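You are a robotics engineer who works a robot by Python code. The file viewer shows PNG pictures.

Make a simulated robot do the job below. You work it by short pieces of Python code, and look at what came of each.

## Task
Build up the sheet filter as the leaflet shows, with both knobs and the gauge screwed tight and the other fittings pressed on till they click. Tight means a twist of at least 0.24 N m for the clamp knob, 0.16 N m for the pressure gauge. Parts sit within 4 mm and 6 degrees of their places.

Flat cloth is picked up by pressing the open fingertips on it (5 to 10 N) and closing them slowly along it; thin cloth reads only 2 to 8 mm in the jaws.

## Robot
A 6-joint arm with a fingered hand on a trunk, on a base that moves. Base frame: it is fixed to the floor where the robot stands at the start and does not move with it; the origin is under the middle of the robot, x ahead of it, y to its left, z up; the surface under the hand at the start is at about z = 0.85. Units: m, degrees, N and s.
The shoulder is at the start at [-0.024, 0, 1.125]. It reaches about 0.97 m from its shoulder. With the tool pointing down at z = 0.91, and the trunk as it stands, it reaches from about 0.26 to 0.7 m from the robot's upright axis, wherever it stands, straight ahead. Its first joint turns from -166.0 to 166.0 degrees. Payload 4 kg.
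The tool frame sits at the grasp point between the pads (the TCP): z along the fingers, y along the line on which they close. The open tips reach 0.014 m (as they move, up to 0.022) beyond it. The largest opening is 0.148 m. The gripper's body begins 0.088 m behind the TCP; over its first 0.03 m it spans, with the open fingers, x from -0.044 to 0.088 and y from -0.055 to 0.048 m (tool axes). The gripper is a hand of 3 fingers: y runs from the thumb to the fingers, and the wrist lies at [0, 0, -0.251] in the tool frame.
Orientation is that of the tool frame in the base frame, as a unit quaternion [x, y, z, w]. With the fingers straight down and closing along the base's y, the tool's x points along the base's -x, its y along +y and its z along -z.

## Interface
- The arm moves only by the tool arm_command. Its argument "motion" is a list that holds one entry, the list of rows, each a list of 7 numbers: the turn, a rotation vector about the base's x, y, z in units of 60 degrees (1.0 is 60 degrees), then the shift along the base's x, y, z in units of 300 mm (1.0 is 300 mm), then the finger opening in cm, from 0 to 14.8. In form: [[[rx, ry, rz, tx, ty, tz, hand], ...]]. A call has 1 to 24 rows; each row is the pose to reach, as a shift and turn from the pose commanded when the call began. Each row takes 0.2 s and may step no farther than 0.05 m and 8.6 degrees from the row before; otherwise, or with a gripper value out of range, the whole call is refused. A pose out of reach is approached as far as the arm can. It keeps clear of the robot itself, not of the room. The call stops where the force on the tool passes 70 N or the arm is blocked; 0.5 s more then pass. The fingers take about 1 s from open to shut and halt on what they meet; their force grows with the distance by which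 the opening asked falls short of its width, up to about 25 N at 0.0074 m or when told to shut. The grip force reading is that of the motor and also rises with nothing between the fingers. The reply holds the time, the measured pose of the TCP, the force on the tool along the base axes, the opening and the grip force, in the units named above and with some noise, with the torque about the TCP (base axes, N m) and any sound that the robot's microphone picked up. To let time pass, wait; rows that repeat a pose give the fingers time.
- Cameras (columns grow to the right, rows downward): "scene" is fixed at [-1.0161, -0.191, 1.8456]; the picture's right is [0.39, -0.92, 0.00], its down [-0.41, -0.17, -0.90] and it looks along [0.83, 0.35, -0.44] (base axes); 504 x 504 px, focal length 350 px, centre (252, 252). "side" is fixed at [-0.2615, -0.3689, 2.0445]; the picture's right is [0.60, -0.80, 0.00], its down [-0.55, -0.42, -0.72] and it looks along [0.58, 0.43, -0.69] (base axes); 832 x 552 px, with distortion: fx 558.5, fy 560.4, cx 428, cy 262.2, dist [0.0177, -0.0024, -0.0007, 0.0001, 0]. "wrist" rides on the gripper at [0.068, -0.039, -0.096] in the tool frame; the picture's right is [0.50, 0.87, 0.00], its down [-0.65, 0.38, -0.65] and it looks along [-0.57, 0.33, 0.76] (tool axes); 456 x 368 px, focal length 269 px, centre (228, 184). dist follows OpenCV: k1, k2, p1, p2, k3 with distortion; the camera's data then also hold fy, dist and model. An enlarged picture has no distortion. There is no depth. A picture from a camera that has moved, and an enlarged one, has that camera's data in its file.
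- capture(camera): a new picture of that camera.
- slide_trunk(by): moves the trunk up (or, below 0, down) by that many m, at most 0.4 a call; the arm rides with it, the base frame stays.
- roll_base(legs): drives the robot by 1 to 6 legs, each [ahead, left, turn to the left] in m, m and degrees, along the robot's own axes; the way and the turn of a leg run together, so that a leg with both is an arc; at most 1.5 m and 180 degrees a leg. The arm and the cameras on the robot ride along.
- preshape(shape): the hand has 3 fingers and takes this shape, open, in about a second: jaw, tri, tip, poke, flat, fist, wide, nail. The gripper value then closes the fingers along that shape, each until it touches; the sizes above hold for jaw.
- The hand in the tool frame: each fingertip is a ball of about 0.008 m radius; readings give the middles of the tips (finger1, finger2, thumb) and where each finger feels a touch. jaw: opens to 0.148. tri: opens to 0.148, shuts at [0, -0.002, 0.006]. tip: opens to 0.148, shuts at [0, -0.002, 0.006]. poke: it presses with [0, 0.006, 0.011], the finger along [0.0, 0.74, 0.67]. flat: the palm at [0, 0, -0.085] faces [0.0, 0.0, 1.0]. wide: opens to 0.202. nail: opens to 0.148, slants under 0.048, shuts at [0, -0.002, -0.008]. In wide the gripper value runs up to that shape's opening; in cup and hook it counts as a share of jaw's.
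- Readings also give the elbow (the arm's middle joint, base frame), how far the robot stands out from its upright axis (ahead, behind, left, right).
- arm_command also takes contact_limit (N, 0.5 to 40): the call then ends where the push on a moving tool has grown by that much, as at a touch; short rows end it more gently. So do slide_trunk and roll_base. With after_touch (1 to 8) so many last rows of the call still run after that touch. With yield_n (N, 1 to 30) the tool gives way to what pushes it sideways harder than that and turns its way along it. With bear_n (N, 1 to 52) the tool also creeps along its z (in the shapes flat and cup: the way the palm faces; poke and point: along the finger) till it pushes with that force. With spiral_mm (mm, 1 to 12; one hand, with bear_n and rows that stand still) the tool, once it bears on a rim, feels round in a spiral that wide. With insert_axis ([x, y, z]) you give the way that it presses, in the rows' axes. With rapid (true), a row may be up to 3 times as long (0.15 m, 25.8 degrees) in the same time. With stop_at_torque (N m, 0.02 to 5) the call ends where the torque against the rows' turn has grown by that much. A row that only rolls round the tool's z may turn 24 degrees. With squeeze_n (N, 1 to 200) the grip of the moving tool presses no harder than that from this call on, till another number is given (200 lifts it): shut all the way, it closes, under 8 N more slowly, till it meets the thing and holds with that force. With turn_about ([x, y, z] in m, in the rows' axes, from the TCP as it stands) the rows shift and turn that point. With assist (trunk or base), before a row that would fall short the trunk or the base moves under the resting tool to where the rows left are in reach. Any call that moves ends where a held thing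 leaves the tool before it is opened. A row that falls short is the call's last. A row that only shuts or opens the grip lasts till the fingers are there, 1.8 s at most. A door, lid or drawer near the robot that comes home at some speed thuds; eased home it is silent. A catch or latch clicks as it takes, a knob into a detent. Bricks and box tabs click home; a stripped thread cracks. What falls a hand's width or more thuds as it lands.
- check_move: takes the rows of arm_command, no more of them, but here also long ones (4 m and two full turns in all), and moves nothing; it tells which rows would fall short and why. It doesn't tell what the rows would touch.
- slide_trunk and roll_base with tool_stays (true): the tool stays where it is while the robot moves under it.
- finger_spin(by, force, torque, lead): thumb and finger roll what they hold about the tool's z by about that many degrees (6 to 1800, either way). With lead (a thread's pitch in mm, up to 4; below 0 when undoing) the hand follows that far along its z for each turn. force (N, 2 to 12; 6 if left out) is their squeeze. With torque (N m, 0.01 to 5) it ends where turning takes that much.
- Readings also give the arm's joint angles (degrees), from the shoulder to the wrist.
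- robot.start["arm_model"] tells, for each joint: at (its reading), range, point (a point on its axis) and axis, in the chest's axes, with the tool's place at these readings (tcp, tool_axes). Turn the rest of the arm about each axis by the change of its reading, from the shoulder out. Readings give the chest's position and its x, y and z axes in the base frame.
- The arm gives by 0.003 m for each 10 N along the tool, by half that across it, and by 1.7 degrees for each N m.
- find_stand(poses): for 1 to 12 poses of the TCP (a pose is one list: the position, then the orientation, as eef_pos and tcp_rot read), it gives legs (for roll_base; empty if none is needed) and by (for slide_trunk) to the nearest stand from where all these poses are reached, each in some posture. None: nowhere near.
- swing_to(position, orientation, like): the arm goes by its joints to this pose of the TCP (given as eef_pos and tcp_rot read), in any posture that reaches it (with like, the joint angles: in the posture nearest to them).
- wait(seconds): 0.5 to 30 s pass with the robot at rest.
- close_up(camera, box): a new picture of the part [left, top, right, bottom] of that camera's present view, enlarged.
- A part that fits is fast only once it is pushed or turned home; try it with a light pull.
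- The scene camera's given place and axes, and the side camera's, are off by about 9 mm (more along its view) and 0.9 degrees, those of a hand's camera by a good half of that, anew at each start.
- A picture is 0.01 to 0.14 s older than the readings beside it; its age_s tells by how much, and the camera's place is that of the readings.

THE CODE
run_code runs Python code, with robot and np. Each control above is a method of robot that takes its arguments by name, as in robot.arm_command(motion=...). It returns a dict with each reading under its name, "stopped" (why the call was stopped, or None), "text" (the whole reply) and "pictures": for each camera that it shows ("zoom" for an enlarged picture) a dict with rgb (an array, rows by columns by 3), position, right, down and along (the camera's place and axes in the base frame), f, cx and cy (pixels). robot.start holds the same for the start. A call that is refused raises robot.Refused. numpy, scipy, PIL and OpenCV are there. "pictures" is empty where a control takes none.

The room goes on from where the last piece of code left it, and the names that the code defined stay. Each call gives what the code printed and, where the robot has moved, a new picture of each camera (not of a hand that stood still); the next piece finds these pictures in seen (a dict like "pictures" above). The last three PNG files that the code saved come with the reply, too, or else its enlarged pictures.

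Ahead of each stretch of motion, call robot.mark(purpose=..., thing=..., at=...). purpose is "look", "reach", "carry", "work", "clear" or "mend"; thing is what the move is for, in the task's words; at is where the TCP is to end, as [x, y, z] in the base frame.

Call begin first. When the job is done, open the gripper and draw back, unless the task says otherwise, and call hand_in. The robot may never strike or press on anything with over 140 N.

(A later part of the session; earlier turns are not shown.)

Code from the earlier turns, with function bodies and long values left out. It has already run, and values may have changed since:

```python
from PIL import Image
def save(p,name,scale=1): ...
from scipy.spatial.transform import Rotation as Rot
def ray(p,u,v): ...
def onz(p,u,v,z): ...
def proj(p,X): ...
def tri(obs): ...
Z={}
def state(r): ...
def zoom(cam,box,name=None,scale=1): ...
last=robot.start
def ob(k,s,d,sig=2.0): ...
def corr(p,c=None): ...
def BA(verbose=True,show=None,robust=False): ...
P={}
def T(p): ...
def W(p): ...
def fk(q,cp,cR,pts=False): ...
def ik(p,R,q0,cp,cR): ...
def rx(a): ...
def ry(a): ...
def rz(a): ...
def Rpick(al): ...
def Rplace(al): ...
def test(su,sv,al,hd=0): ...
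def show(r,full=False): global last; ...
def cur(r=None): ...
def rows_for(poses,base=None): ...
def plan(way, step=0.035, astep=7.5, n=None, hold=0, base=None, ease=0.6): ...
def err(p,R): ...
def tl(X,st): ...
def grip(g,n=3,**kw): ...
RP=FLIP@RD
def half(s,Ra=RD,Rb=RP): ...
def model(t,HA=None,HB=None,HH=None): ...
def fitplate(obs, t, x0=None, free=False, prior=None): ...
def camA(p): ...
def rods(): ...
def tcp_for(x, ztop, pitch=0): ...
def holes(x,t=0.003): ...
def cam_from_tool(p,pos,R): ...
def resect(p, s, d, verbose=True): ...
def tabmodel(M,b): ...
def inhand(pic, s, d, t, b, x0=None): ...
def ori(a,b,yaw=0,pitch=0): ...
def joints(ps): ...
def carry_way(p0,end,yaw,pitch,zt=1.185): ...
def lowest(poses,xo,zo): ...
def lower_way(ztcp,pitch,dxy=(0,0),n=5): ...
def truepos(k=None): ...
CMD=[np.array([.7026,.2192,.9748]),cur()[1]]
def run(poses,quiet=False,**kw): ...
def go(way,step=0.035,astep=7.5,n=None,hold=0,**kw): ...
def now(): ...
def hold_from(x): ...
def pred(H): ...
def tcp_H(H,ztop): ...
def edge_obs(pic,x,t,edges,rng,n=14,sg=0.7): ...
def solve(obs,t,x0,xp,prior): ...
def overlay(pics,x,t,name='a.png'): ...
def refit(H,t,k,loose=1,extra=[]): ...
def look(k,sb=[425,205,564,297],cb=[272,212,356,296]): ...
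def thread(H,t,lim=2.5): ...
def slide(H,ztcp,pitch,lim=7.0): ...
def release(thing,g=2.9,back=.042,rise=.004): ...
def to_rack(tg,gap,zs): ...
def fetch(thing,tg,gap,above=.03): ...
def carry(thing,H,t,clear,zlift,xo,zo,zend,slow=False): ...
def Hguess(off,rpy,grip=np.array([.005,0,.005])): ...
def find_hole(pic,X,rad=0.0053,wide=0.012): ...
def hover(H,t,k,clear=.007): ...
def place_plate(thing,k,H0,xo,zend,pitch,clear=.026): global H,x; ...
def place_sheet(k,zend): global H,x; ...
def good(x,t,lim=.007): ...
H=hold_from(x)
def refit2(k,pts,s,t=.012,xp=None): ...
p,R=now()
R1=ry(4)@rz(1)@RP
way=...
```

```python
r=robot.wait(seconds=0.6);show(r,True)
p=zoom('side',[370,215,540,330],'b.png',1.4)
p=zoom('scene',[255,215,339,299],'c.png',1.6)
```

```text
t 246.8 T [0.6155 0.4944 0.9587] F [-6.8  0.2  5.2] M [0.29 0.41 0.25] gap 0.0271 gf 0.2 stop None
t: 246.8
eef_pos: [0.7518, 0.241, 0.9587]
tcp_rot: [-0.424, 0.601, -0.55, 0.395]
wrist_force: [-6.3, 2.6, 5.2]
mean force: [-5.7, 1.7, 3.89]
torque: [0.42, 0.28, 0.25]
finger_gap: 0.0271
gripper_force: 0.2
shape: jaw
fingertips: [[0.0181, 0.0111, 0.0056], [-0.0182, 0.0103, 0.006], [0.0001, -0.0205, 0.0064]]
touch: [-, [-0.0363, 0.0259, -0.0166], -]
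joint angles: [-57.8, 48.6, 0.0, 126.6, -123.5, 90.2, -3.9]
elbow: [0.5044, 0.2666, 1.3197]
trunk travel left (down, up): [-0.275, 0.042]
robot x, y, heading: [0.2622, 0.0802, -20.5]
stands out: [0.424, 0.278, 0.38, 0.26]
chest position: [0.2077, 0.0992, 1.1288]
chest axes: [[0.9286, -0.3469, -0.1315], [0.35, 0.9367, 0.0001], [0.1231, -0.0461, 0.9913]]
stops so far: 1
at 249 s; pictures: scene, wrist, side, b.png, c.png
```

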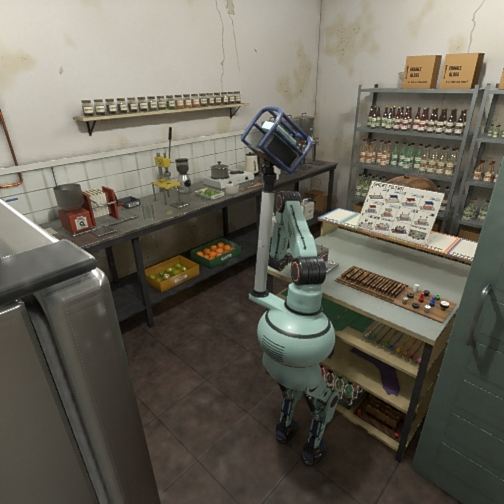

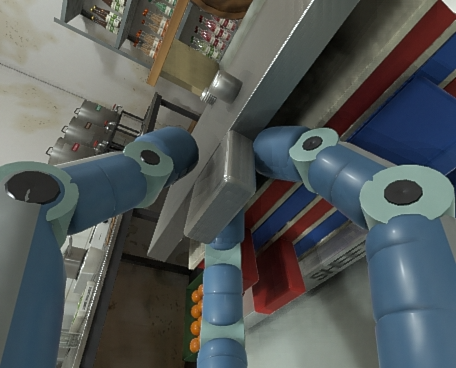

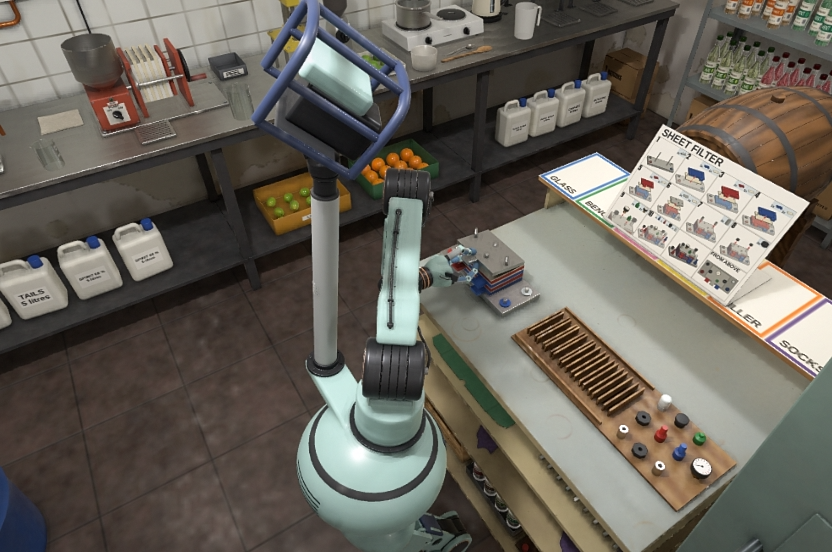

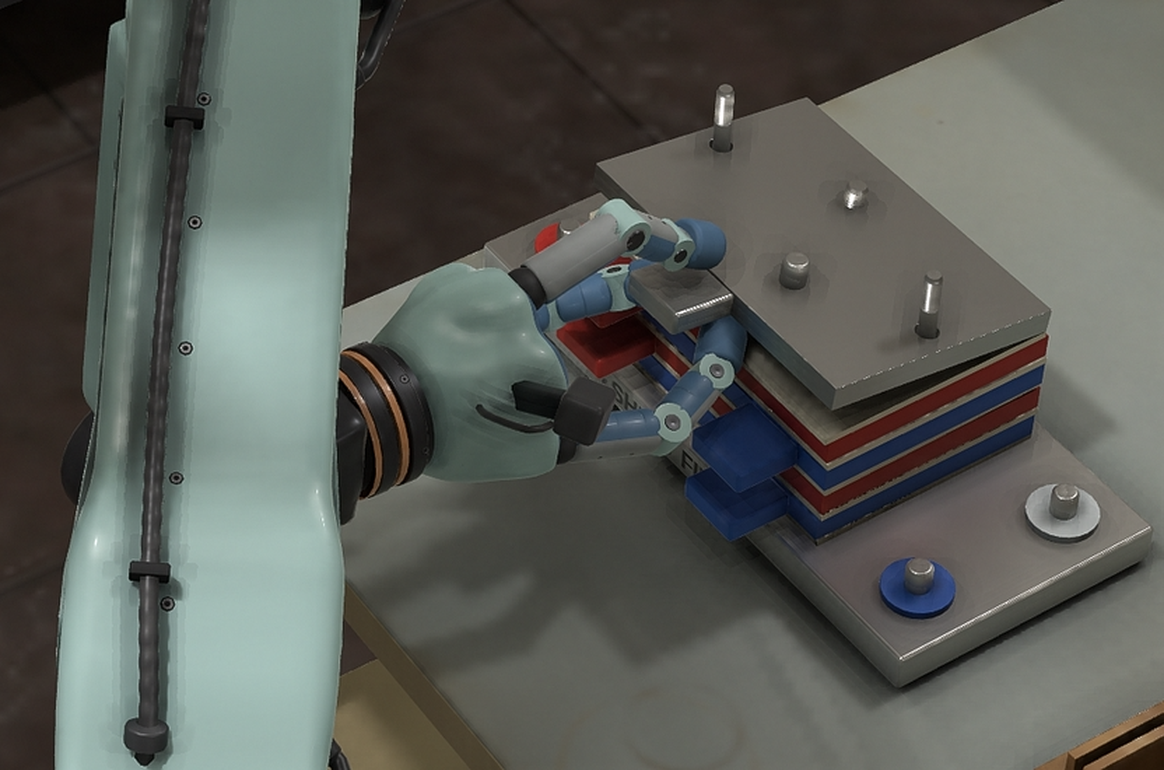

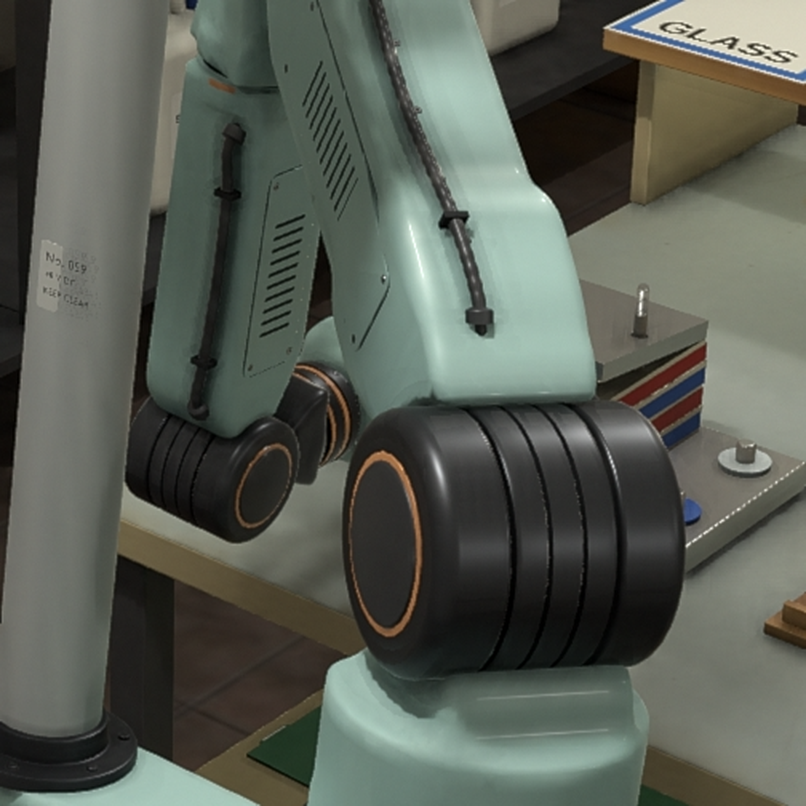

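```python
CMD[0]=np.array([.6162,.4925,.957])
way=[([.606,.4915,.957],R1,2.7),([.600,.4915,.951],R1,2.7),([.597,.4915,.940],R1,2.9)]
r=go(way,step=0.005,astep=2.5,contact_limit=14.0)
if not r['stopped']:
    robot.mark(purpose='clear',thing='head plate',at=W([.568,.4915,.945]).tolist())
    r=go([([.58,.4915,.939],R1,3.2),([.568,.4915,.945],R1,3.4)],step=0.01)
look('37');save(Z['si37'],'b.png',1.5);save(Z['w37'],'c.png',2)
```

```text
t 252.5 T [0.6153 0.4929 0.9579] F [0.4 0.5 1.3] M [ 0.04  0.07 -0.02] gap 0.0272 gf 0.1 stop stopped in row 2: the force on the tool changed by as much as was asked; the commanded pose now lies on the row's line, as far along as the tool got
    fingertips: [[0.0181, 0.0111, 0.0056], [-0.02, 0.01, 0.0055], [0.0001, -0.0205, 0.0064]] | touch: [-, [-0.0362, 0.026, -0.0152], -] | joints allow a turn about the tool's z of: [170.0, -160.0]
    reading-cmd mm [-0.1  0.6  0.9] camera-cmd [ 1.   0.4 -0.3] [0.15 0.81 0.98]
at 255 s; pictures: scene, wrist, side, b.png, c.png
```

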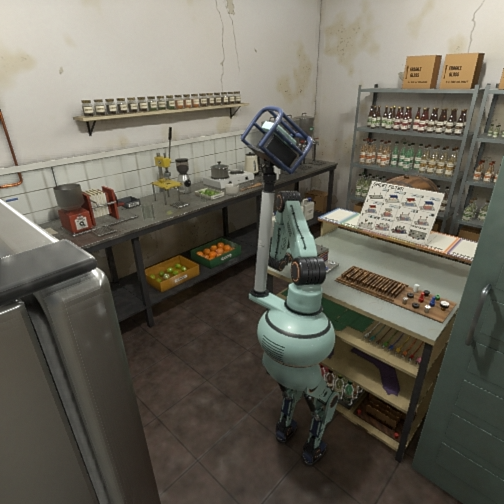

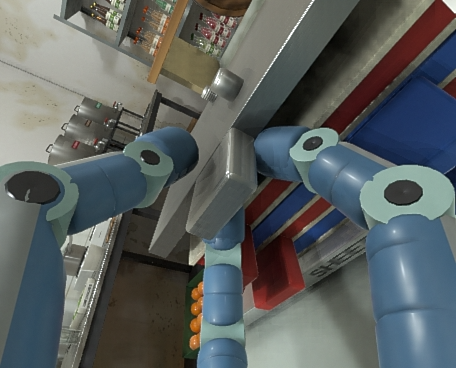

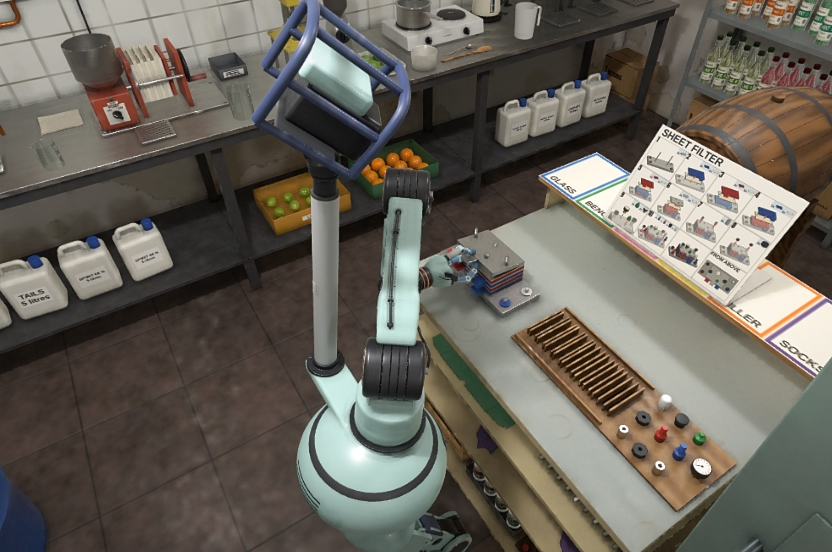

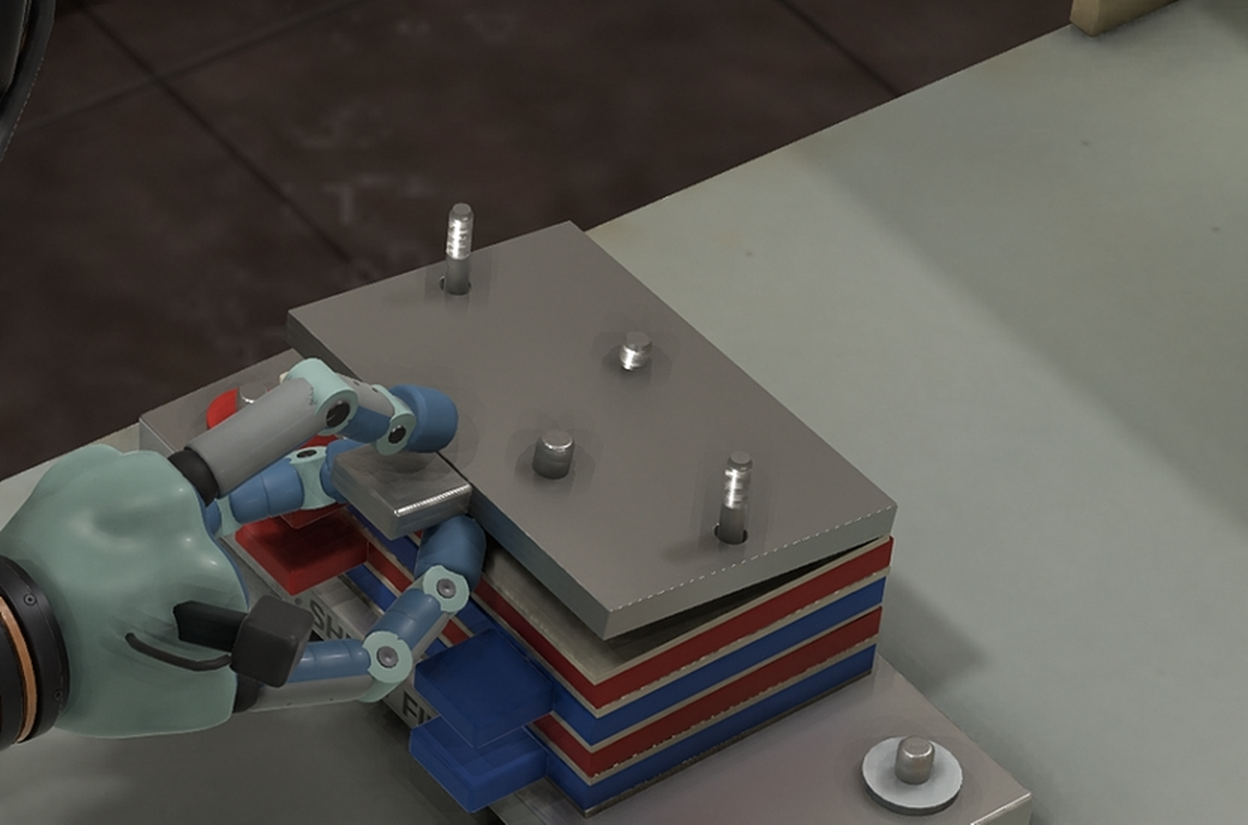

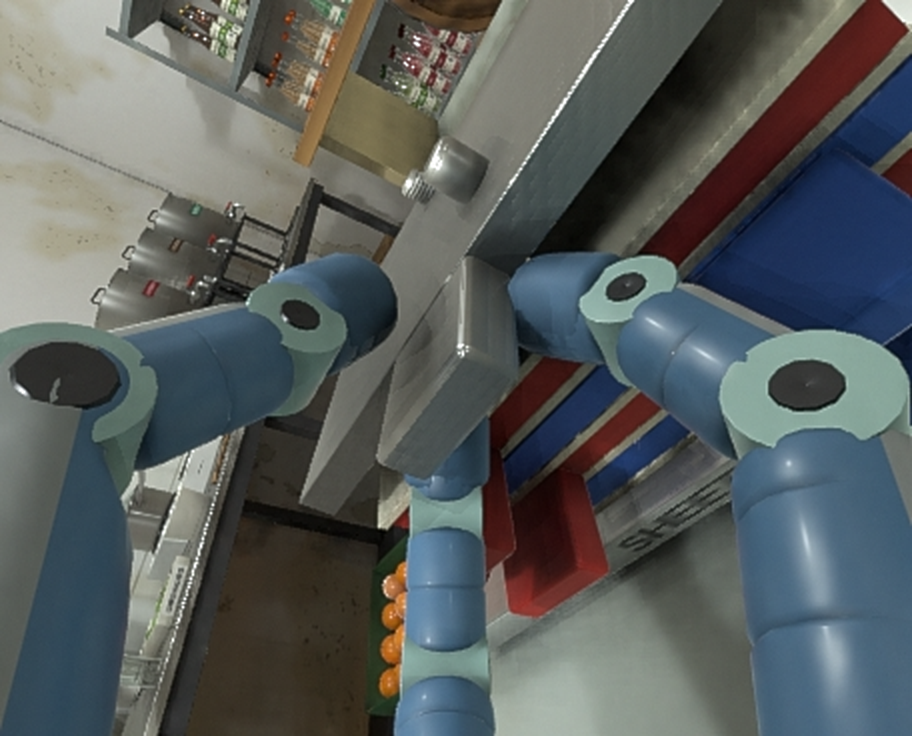

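```python
r=go([([.604,.4915,.9575],R1,2.7),([.599,.4915,.952],R1,2.7)],step=0.005)
if not r['stopped']: r=go([([.596,.4915,.940],R1,2.9)],step=0.005,contact_limit=14.0)
if not r['stopped']:
    robot.mark(purpose='clear',thing='head plate',at=W([.568,.4915,.945]).tolist())
    r=go([([.58,.4915,.939],R1,3.2),([.568,.4915,.945],R1,3.4)],step=0.01)
look('37');save(Z['si37'],'b.png',1.5);save(Z['w37'],'c.png',2)
```

```text
t 259.2 T [0.5982 0.4924 0.9515] F [-9.2 -1.3 -2.8] M [-0.09  0.26  0.29] gap 0.0279 gf 0.1 stop None
    fingertips: [[0.0196, 0.0137, 0.0068], [-0.0186, 0.0114, 0.0064], [0.0001, -0.0205, 0.0064]] | touch: [[0.0205, 0.0106, 0.0066], -, -] | joints allow a turn about the tool's z of: [170.0, -170.0]
    reading-cmd mm [-0.8  0.9 -0.5] camera-cmd [-0.8  0.5 -2.2] [-0.16  0.52  0.65]
t 260.6 T [0.5979 0.4931 0.9515] F [-2.5 -0.5 -4.2] M [0.09 0.   0.01] gap 0.0282 gf 0.0 stop stopped in row 2: the force on the tool changed by as much as was asked; the commanded pose now lies on the row's line, as far along as the tool got
    fingertips: [[0.0208, 0.0146, 0.0067], [-0.0193, 0.0115, 0.0059], [-0.0001, -0.0216, 0.0067]] | touch: [[0.021, 0.0111, 0.013], -, -] | joints allow a turn about the tool's z of: [170.0, -170.0]
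    reading-cmd mm [-0.9  1.6  0.2] camera-cmd [-1.8  0.4  0.4] [0.14 0.52 0.7 ]
at 261 s; pictures: scene, wrist, side, b.png, c.png
```

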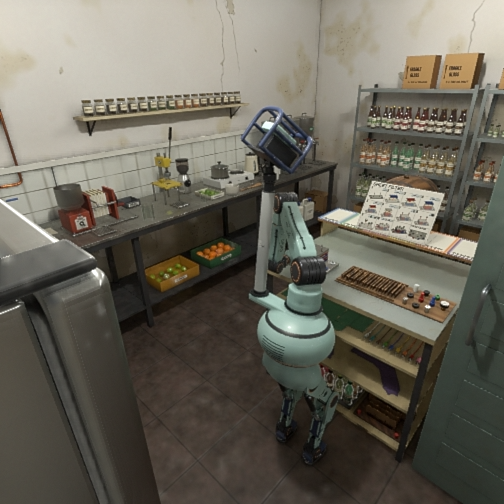

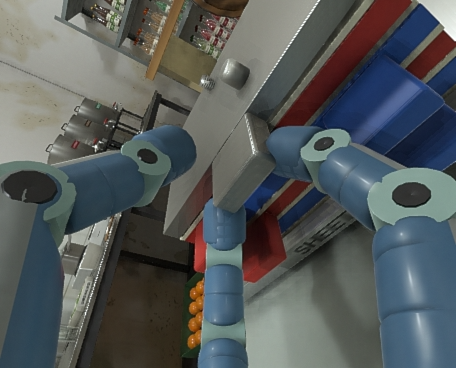

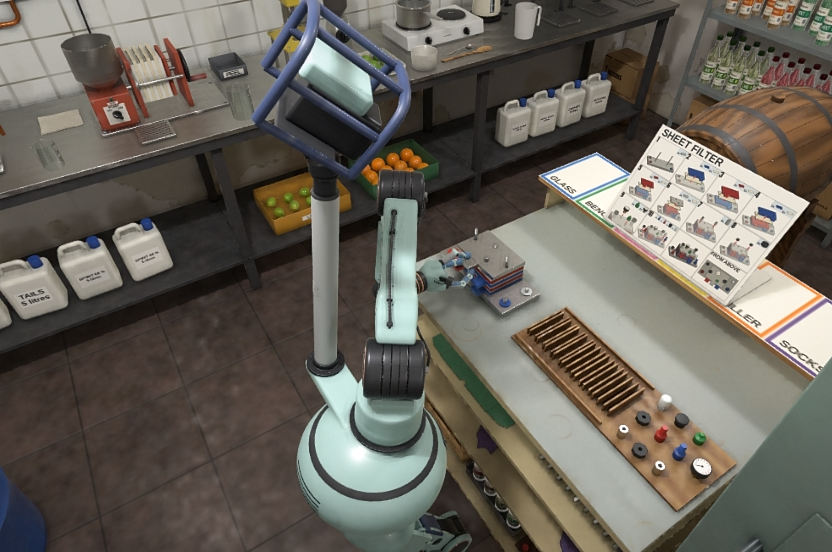

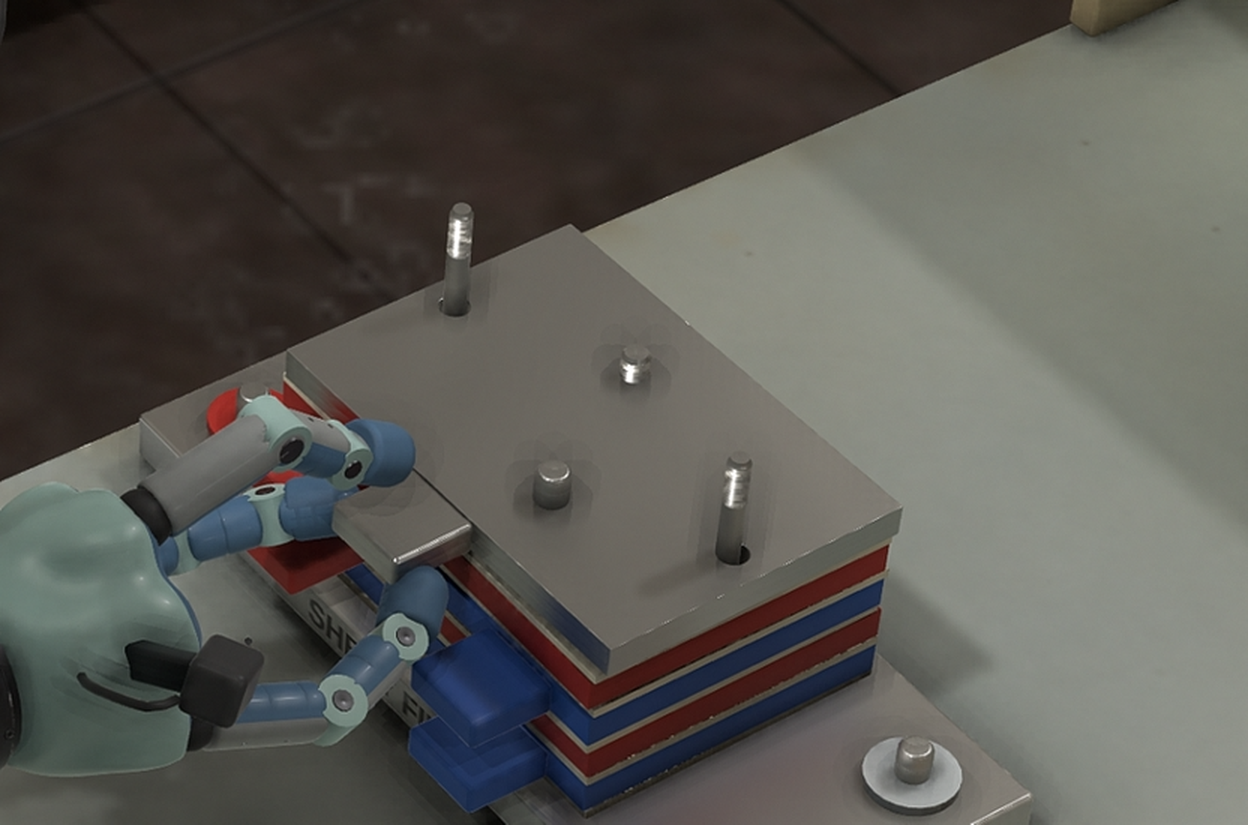

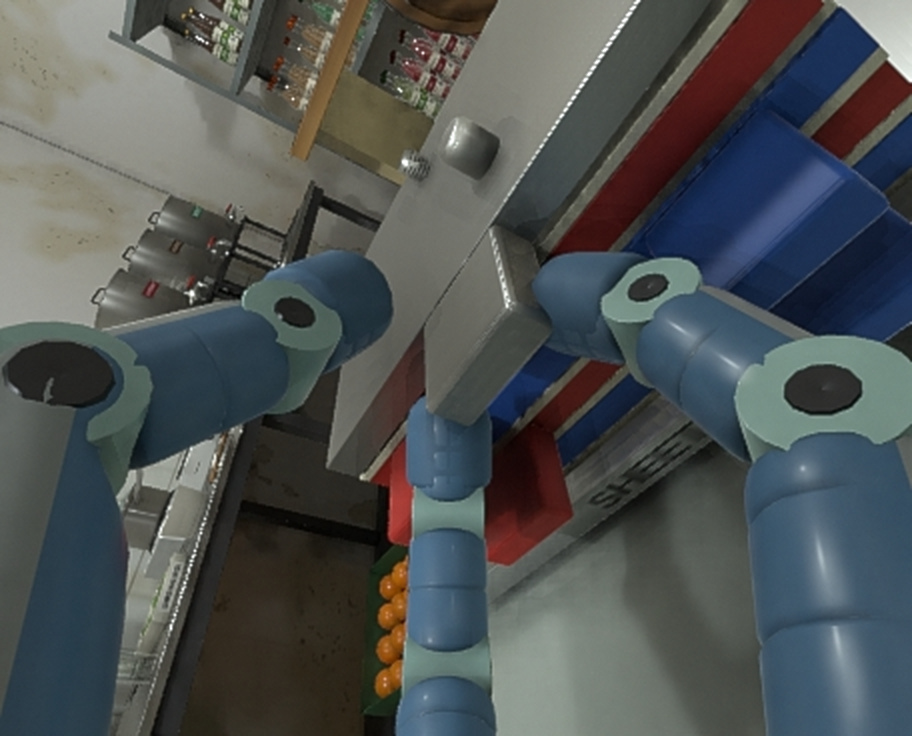

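```python
robot.mark(purpose='clear',thing='head plate',at=W([.566,.4925,.950]).tolist())
r=go([([.592,.4925,.947],R1,3.0),([.58,.4925,.946],R1,3.2),([.566,.4925,.950],R1,3.4)],step=0.006)
look('38');save(Z['w38'],'c.png',2);save(Z['si38'],'b.png',1.5)
```

```text
t 262.9 T [0.5673 0.4943 0.9496] F [ 0.1 -0.1  0.7] M [-0.02  0.02  0.  ] gap 0.033 gf 0.1 stop None
    fingertips: [[0.0212, 0.0121, 0.0066], [-0.0207, 0.0116, 0.0053], [-0.0001, -0.0253, 0.0059]] | joints allow a turn about the tool's z of: [170.0, -170.0]
    reading-cmd mm [ 1.3  1.8 -0.4] camera-cmd [ 3.1  2.2 -1.7] [-0.4   0.18  0.02]
at 263 s; pictures: scene, wrist, side, c.png, b.png
```

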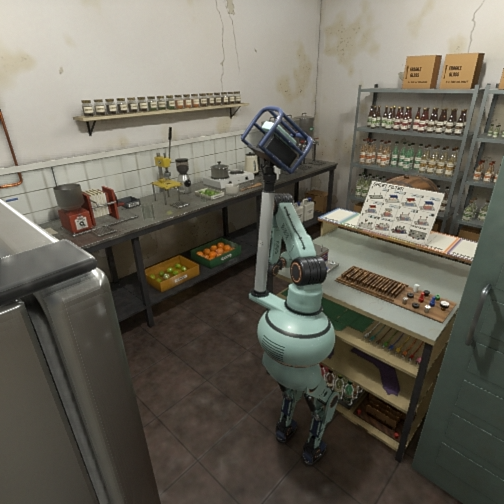

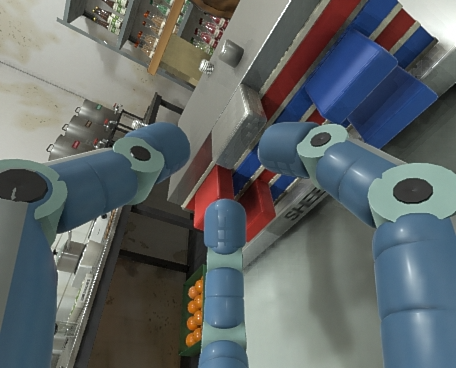

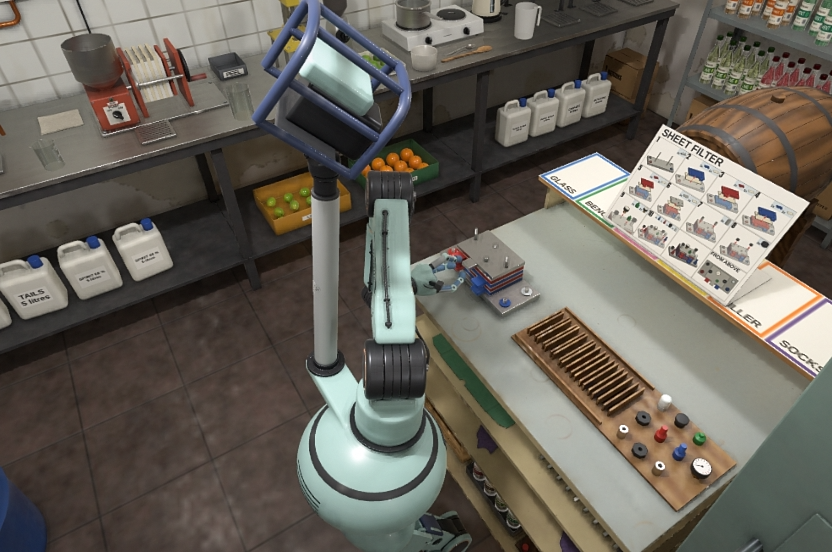

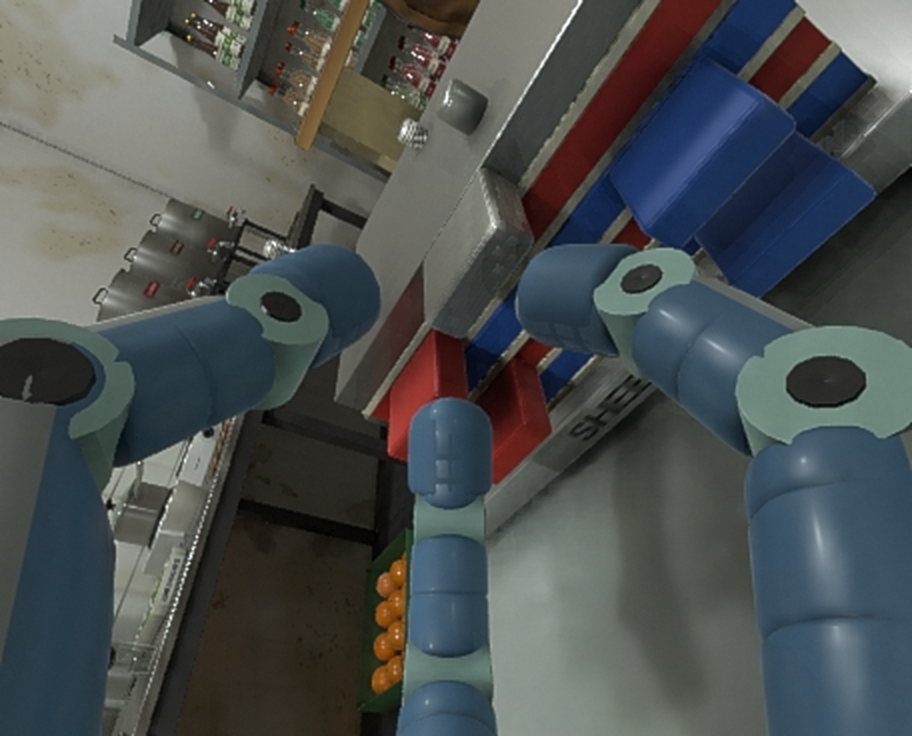

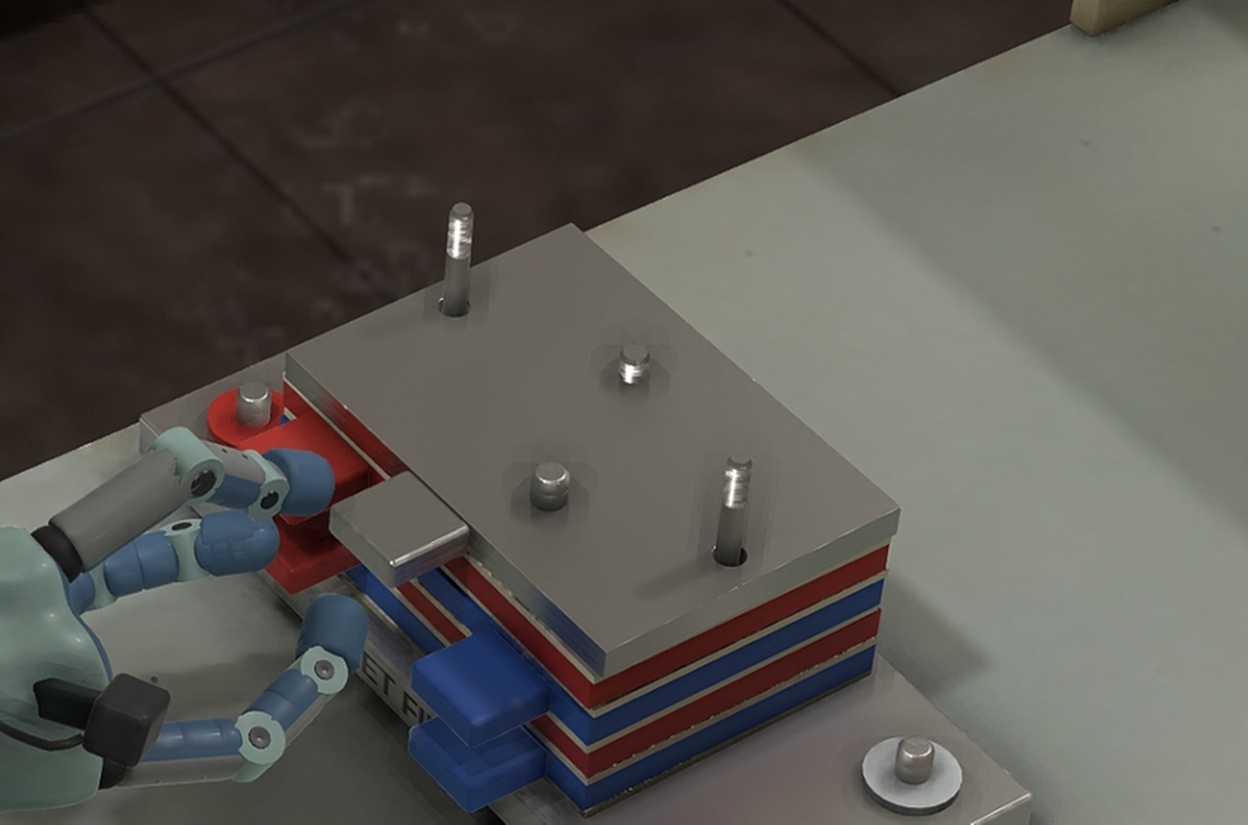

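```python
for k in ['slv1','slv2','knob1','knob2','red','blue','green','black','white','gauge','sblue','sred','swhite','sblack']:
    if k in P: print(k, np.round(T(P[k]),4))
print(list(P.keys()))
```

```text
slv1 [ 0.635  -0.096   0.8827]
slv2 [ 0.6343 -0.2004  0.8827]
knob1 [ 0.7034 -0.0965  0.8725]
knob2 [ 0.6336 -0.1484  0.8725]
red [ 0.7025 -0.1489  0.9011]
blue [ 0.7027 -0.1998  0.9011]
green [ 0.7719 -0.2005  0.8833]
black [ 0.7718 -0.1479  0.8771]
white [ 0.7738 -0.0947  0.8945]
gauge [ 0.7038 -0.2511  0.8914]
sblue [0.6531 0.3668 0.8835]
sred [0.649  0.6228 0.8835]
swhite [0.733  0.368  0.8835]
sblack [0.7283 0.6239 0.8836]
['B1fm', 'B1fp', 'B1h', 'B1nm', 'B1np', 'B2fm', 'B2fp', 'B2h', 'B2nm', 'B2np', 'Hfm', 'Hfp', 'Hh1', 'Hh2', 'Hnm', 'Hnp', 'R1h', 'R1nm', 'R1np', 'R2h', 'R2nm', 'R2np', 'S1f', 'S1h', 'S1n', 'S2f', 'S2h', 'S2n', 'S3f', 'S3h', 'S3n', 'S4f', 'S4h', 'S4n', 'S5f', 'S5h', 'S5n', 'bFL', 'bFR', 'black', 'blue', 'brdBR', 'brdFR', 'footL', 'footR', 'gauge', 'green', 'knob1', 'knob2', 'red', 'rodL', 'rodR', 'sblack', 'sblue', 'slv1', 'slv2', 'sred', 'swhite', 'white', 'bBR', 'f1_d', 'f1_m', 't_d', 't_m', 'tip1', 'tip2', 'tipT']
at 263 s; pictures: none, as the robot has not moved
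```

```python
Z['fa']=zoom('side',[590,370,750,520],'a.png',1.5)
Z['fb']=zoom('scene',[385,258,469,342],'b.png',2)
Z['fc']=zoom('side',[425,205,564,297],'c.png',1.5)
print(Z['fa']['rgb'].shape,Z['fb']['rgb'].shape)
print(last['text'])
```

```text
(550, 832, 3) (504, 504, 3)
t: 262.9
eef_pos: [0.7068, 0.2582, 0.9496]
tcp_rot: [-0.422, 0.599, -0.559, 0.389]
wrist_force: [0.1, -0.1, 0.7]
torque: [-0.01, 0.03, 0.0]
finger_gap: 0.033
gripper_force: 0.1
shape: jaw
fingertips: [[0.0212, 0.0121, 0.0066], [-0.0207, 0.0116, 0.0053], [-0.0001, -0.0253, 0.0059]]
joint angles: [-64.6, 50.8, 0.0, 129.0, -116.0, 93.3, -0.4]
elbow: [0.4839, 0.3003, 1.3146]
joints allow a turn about the tool's z of: [170.0, -170.0]
trunk travel left (down, up): [-0.275, 0.042]
robot x, y, heading: [0.2622, 0.0802, -20.5]
stands out: [0.376, 0.278, 0.385, 0.26]
chest position: [0.2087, 0.0998, 1.1293]
chest axes: [[0.9285, -0.3469, -0.1323], [0.35, 0.9367, 0.0], [0.1239, -0.0463, 0.9912]]
stops so far: 1
at 263 s; pictures: a.png, b.png, c.png
```

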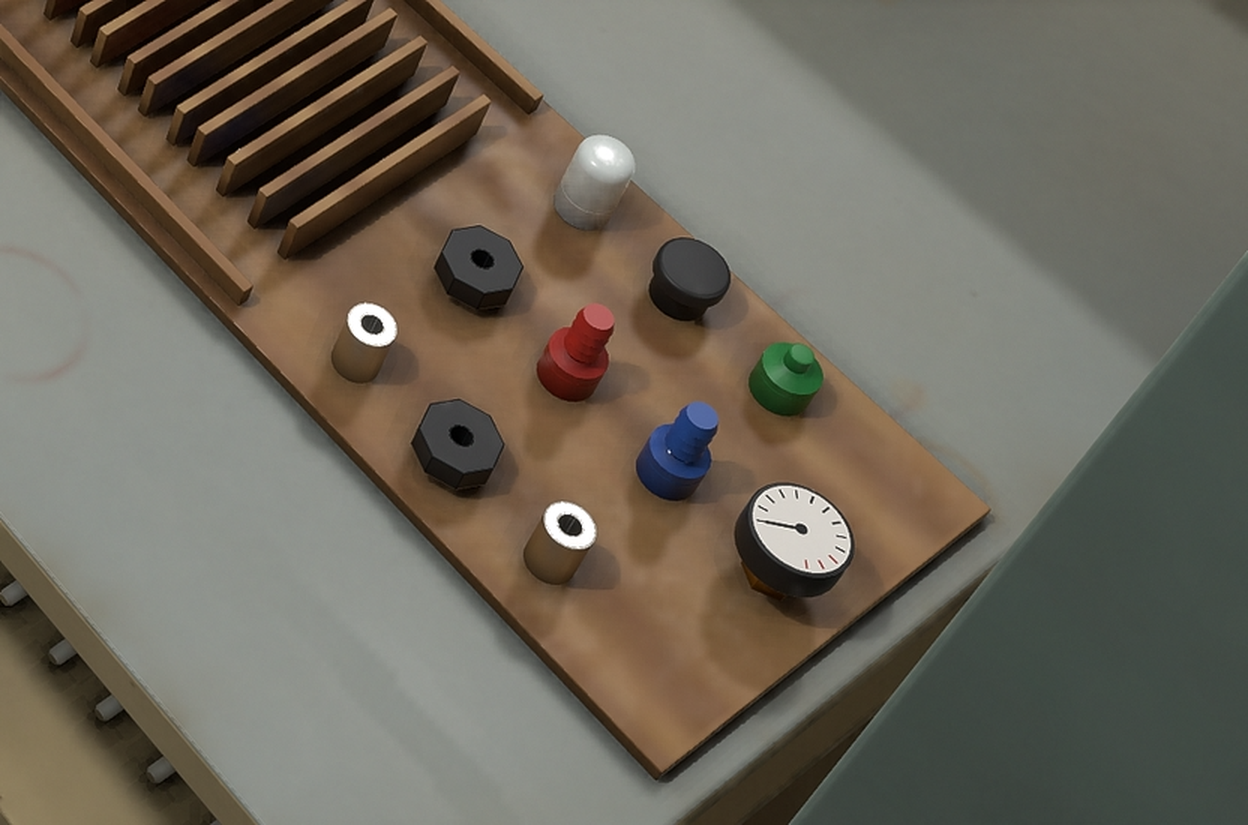

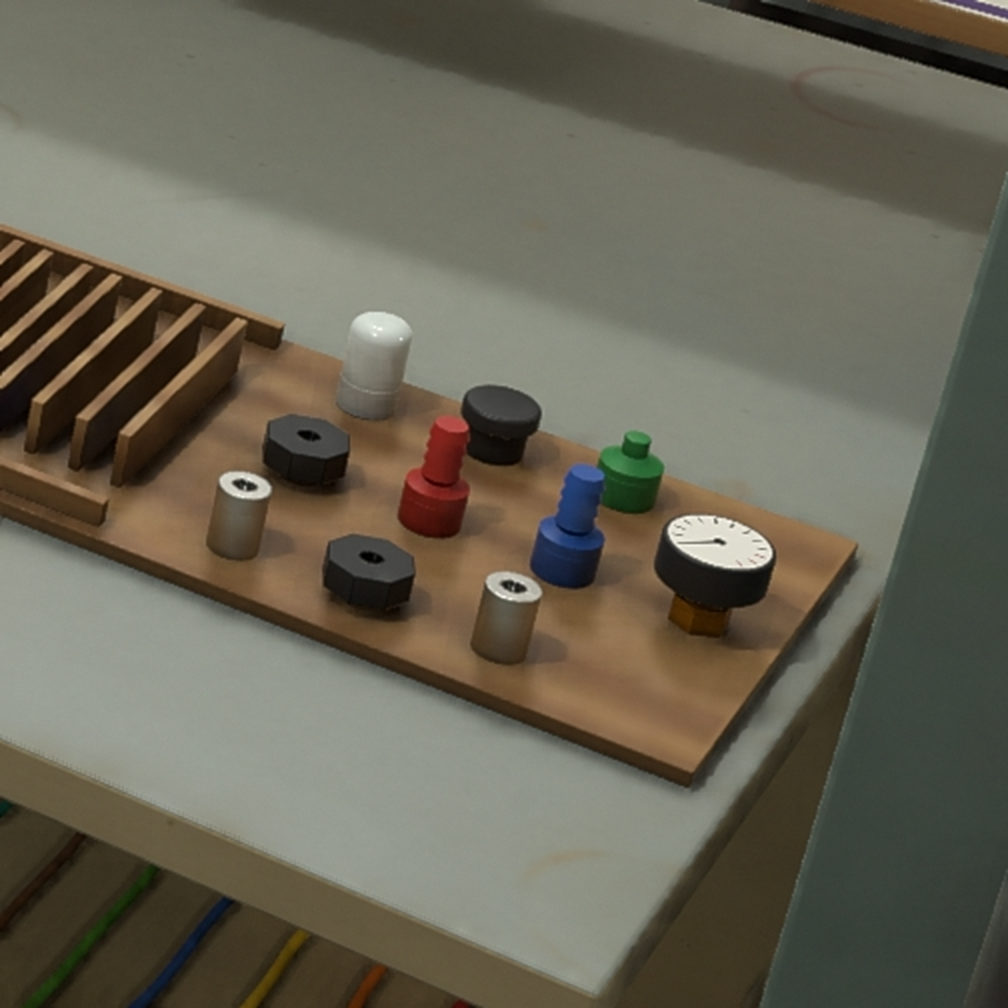

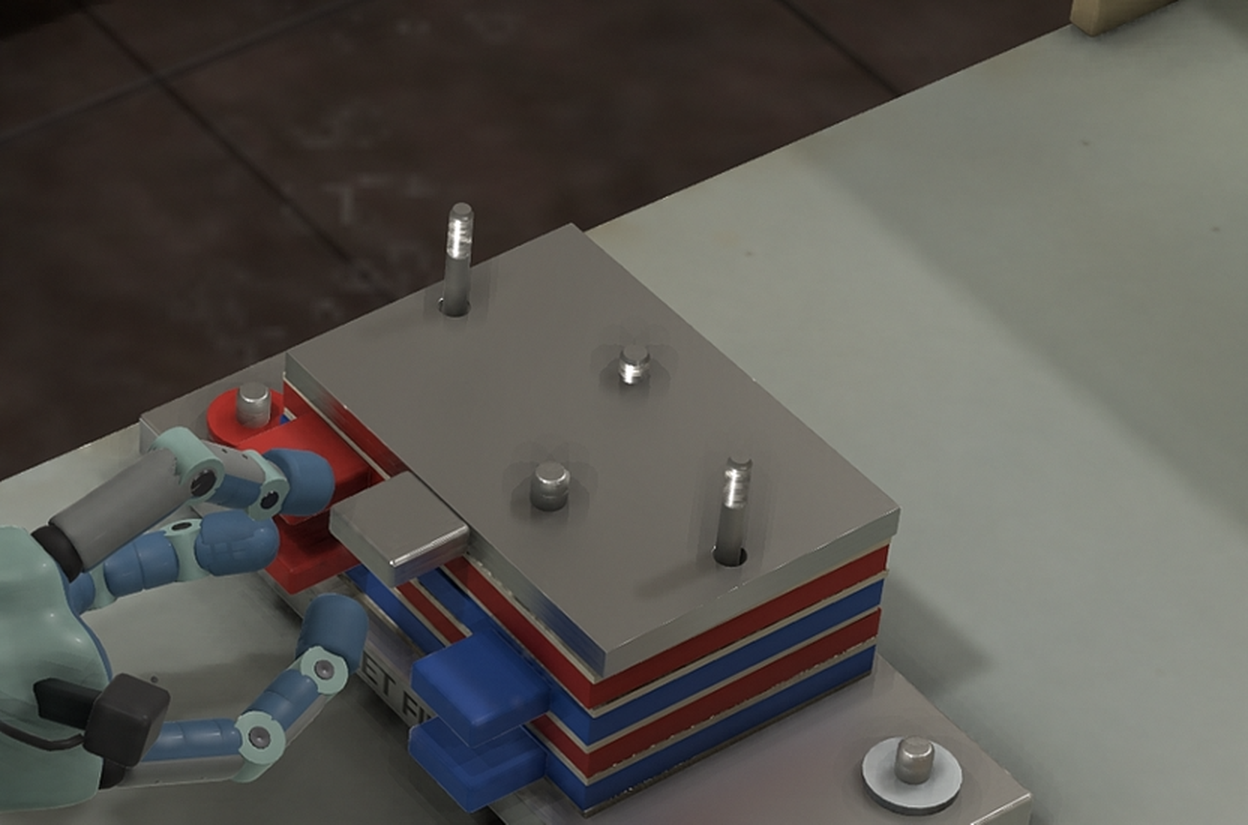

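```python
Z['fa1']=zoom('side',[615,390,754,482],'a.png',1.8)
Z['fb1']=zoom('scene',[398,278,454,318],'b.png',2.5)
print(Z['fa1']['rgb'].shape,Z['fb1']['rgb'].shape, Z['fa1']['f'],Z['fb1']['f'])
```

```text
(550, 832, 3) (504, 504, 3) 3357.9 3153.4
at 263 s; pictures: a.png, b.png
```

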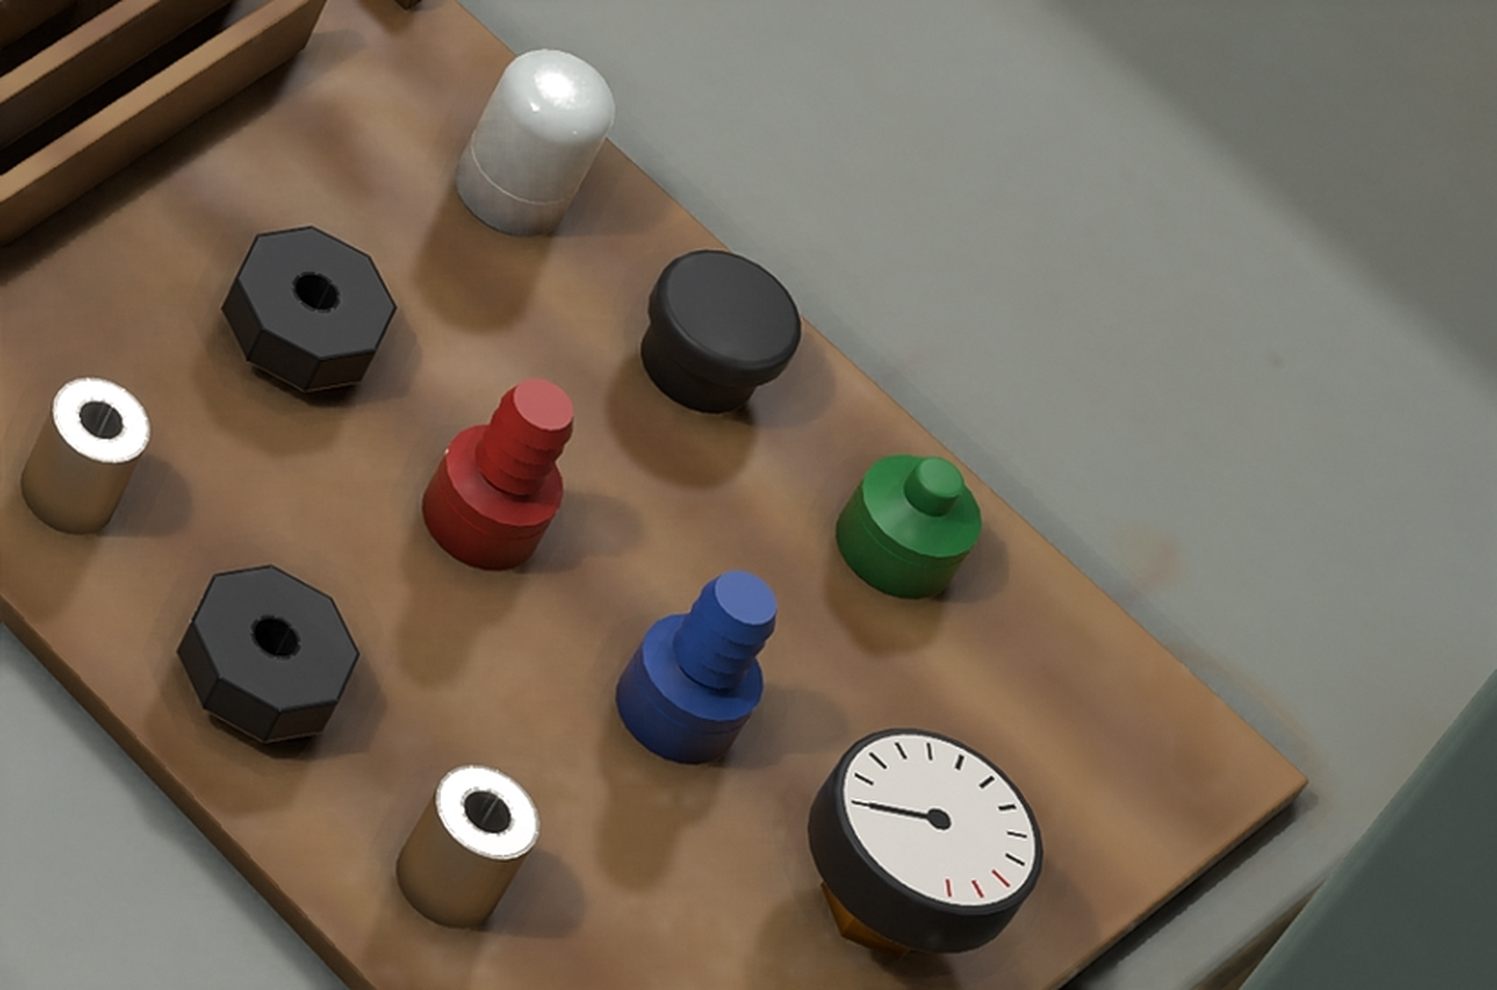

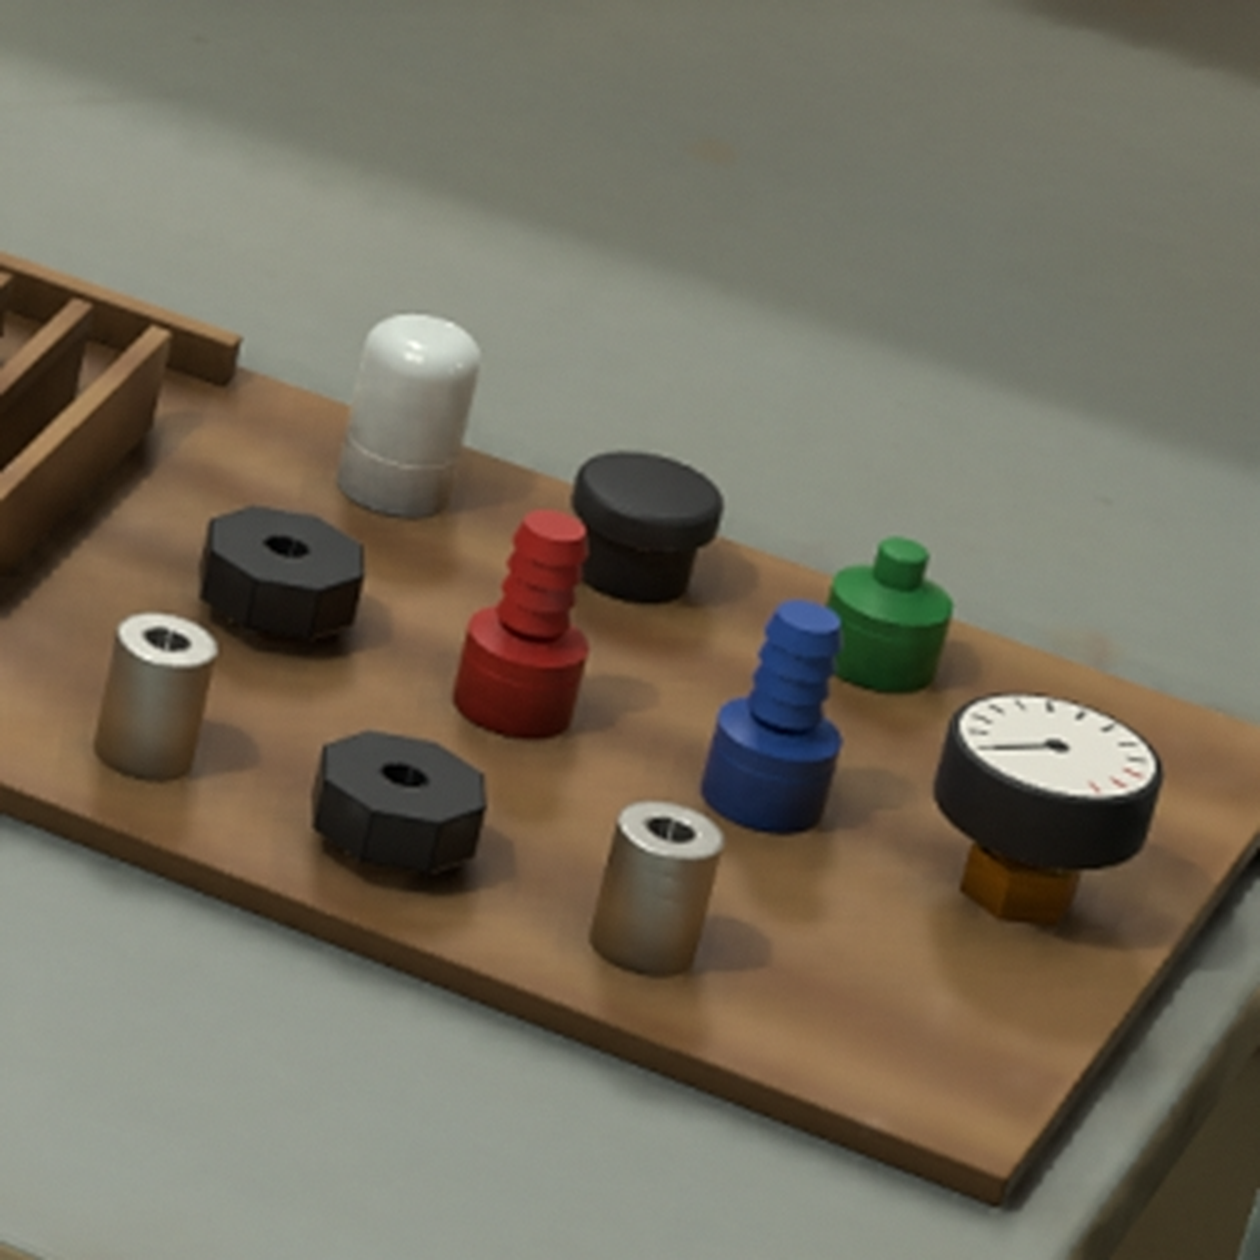

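```python
from PIL import ImageDraw
def circ(c,r,n=48,ax=np.eye(3)):
    a=np.linspace(0,2*np.pi,n+1)
    return np.array([np.array(c)+ax@np.array([r*np.cos(t),r*np.sin(t),0]) for t in a])
def over(p,curves,name,scale=1.8,crop=None,col=(0,255,255)):
    im=Image.fromarray(p['rgb']);x0=y0=0
    if crop: im=im.crop(crop);x0,y0=crop[:2]
    im=im.resize((int(im.width*scale),int(im.height*scale)),Image.LANCZOS);d=ImageDraw.Draw(im);q=corr(p)
    for cv in curves:
        uv=(proj(q,np.array([W(x) for x in cv]))+0.5*0-[x0,y0])*scale
        for u,v in uv: d.ellipse([u-1,v-1,u+1,v+1],fill=col)
    im.save(name)
ZB=0.8535
PT={k:T(P[k]) for k in ['slv1','slv2','knob1','knob2','red','blue','green','black','white','gauge']}
MOD={'slv':[(.010,0),(.010,.029),(.0045,.029)],'knob':[(.017,.019),(.017,.006),(.0045,.019)],'red':[(.0125,0),(.0125,.018),(.006,.047)],'blue':[(.0125,0),(.0125,.018),(.006,.047)],
'green':[(.0125,0),(.0125,.016),(.0045,.030)],'black':[(.0115,0),(.0155,.017),(.0155,.023)],'white':[(.0125,0),(.0125,.012),(.0125,.035)],'gauge':[(.011,0),(.021,.038),(.021,.022)]}
cv=[]
for k,p in PT.items():
    for r_,h in MOD[k.rstrip('12')]: cv.append(circ([p[0],p[1],ZB+h],r_,32))
over(Z['fa1'],cv,'a.png',1.8);over(Z['fb1'],cv,'b.png',2.5)
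```

```text
at 263 s; pictures: a.png, b.png
```

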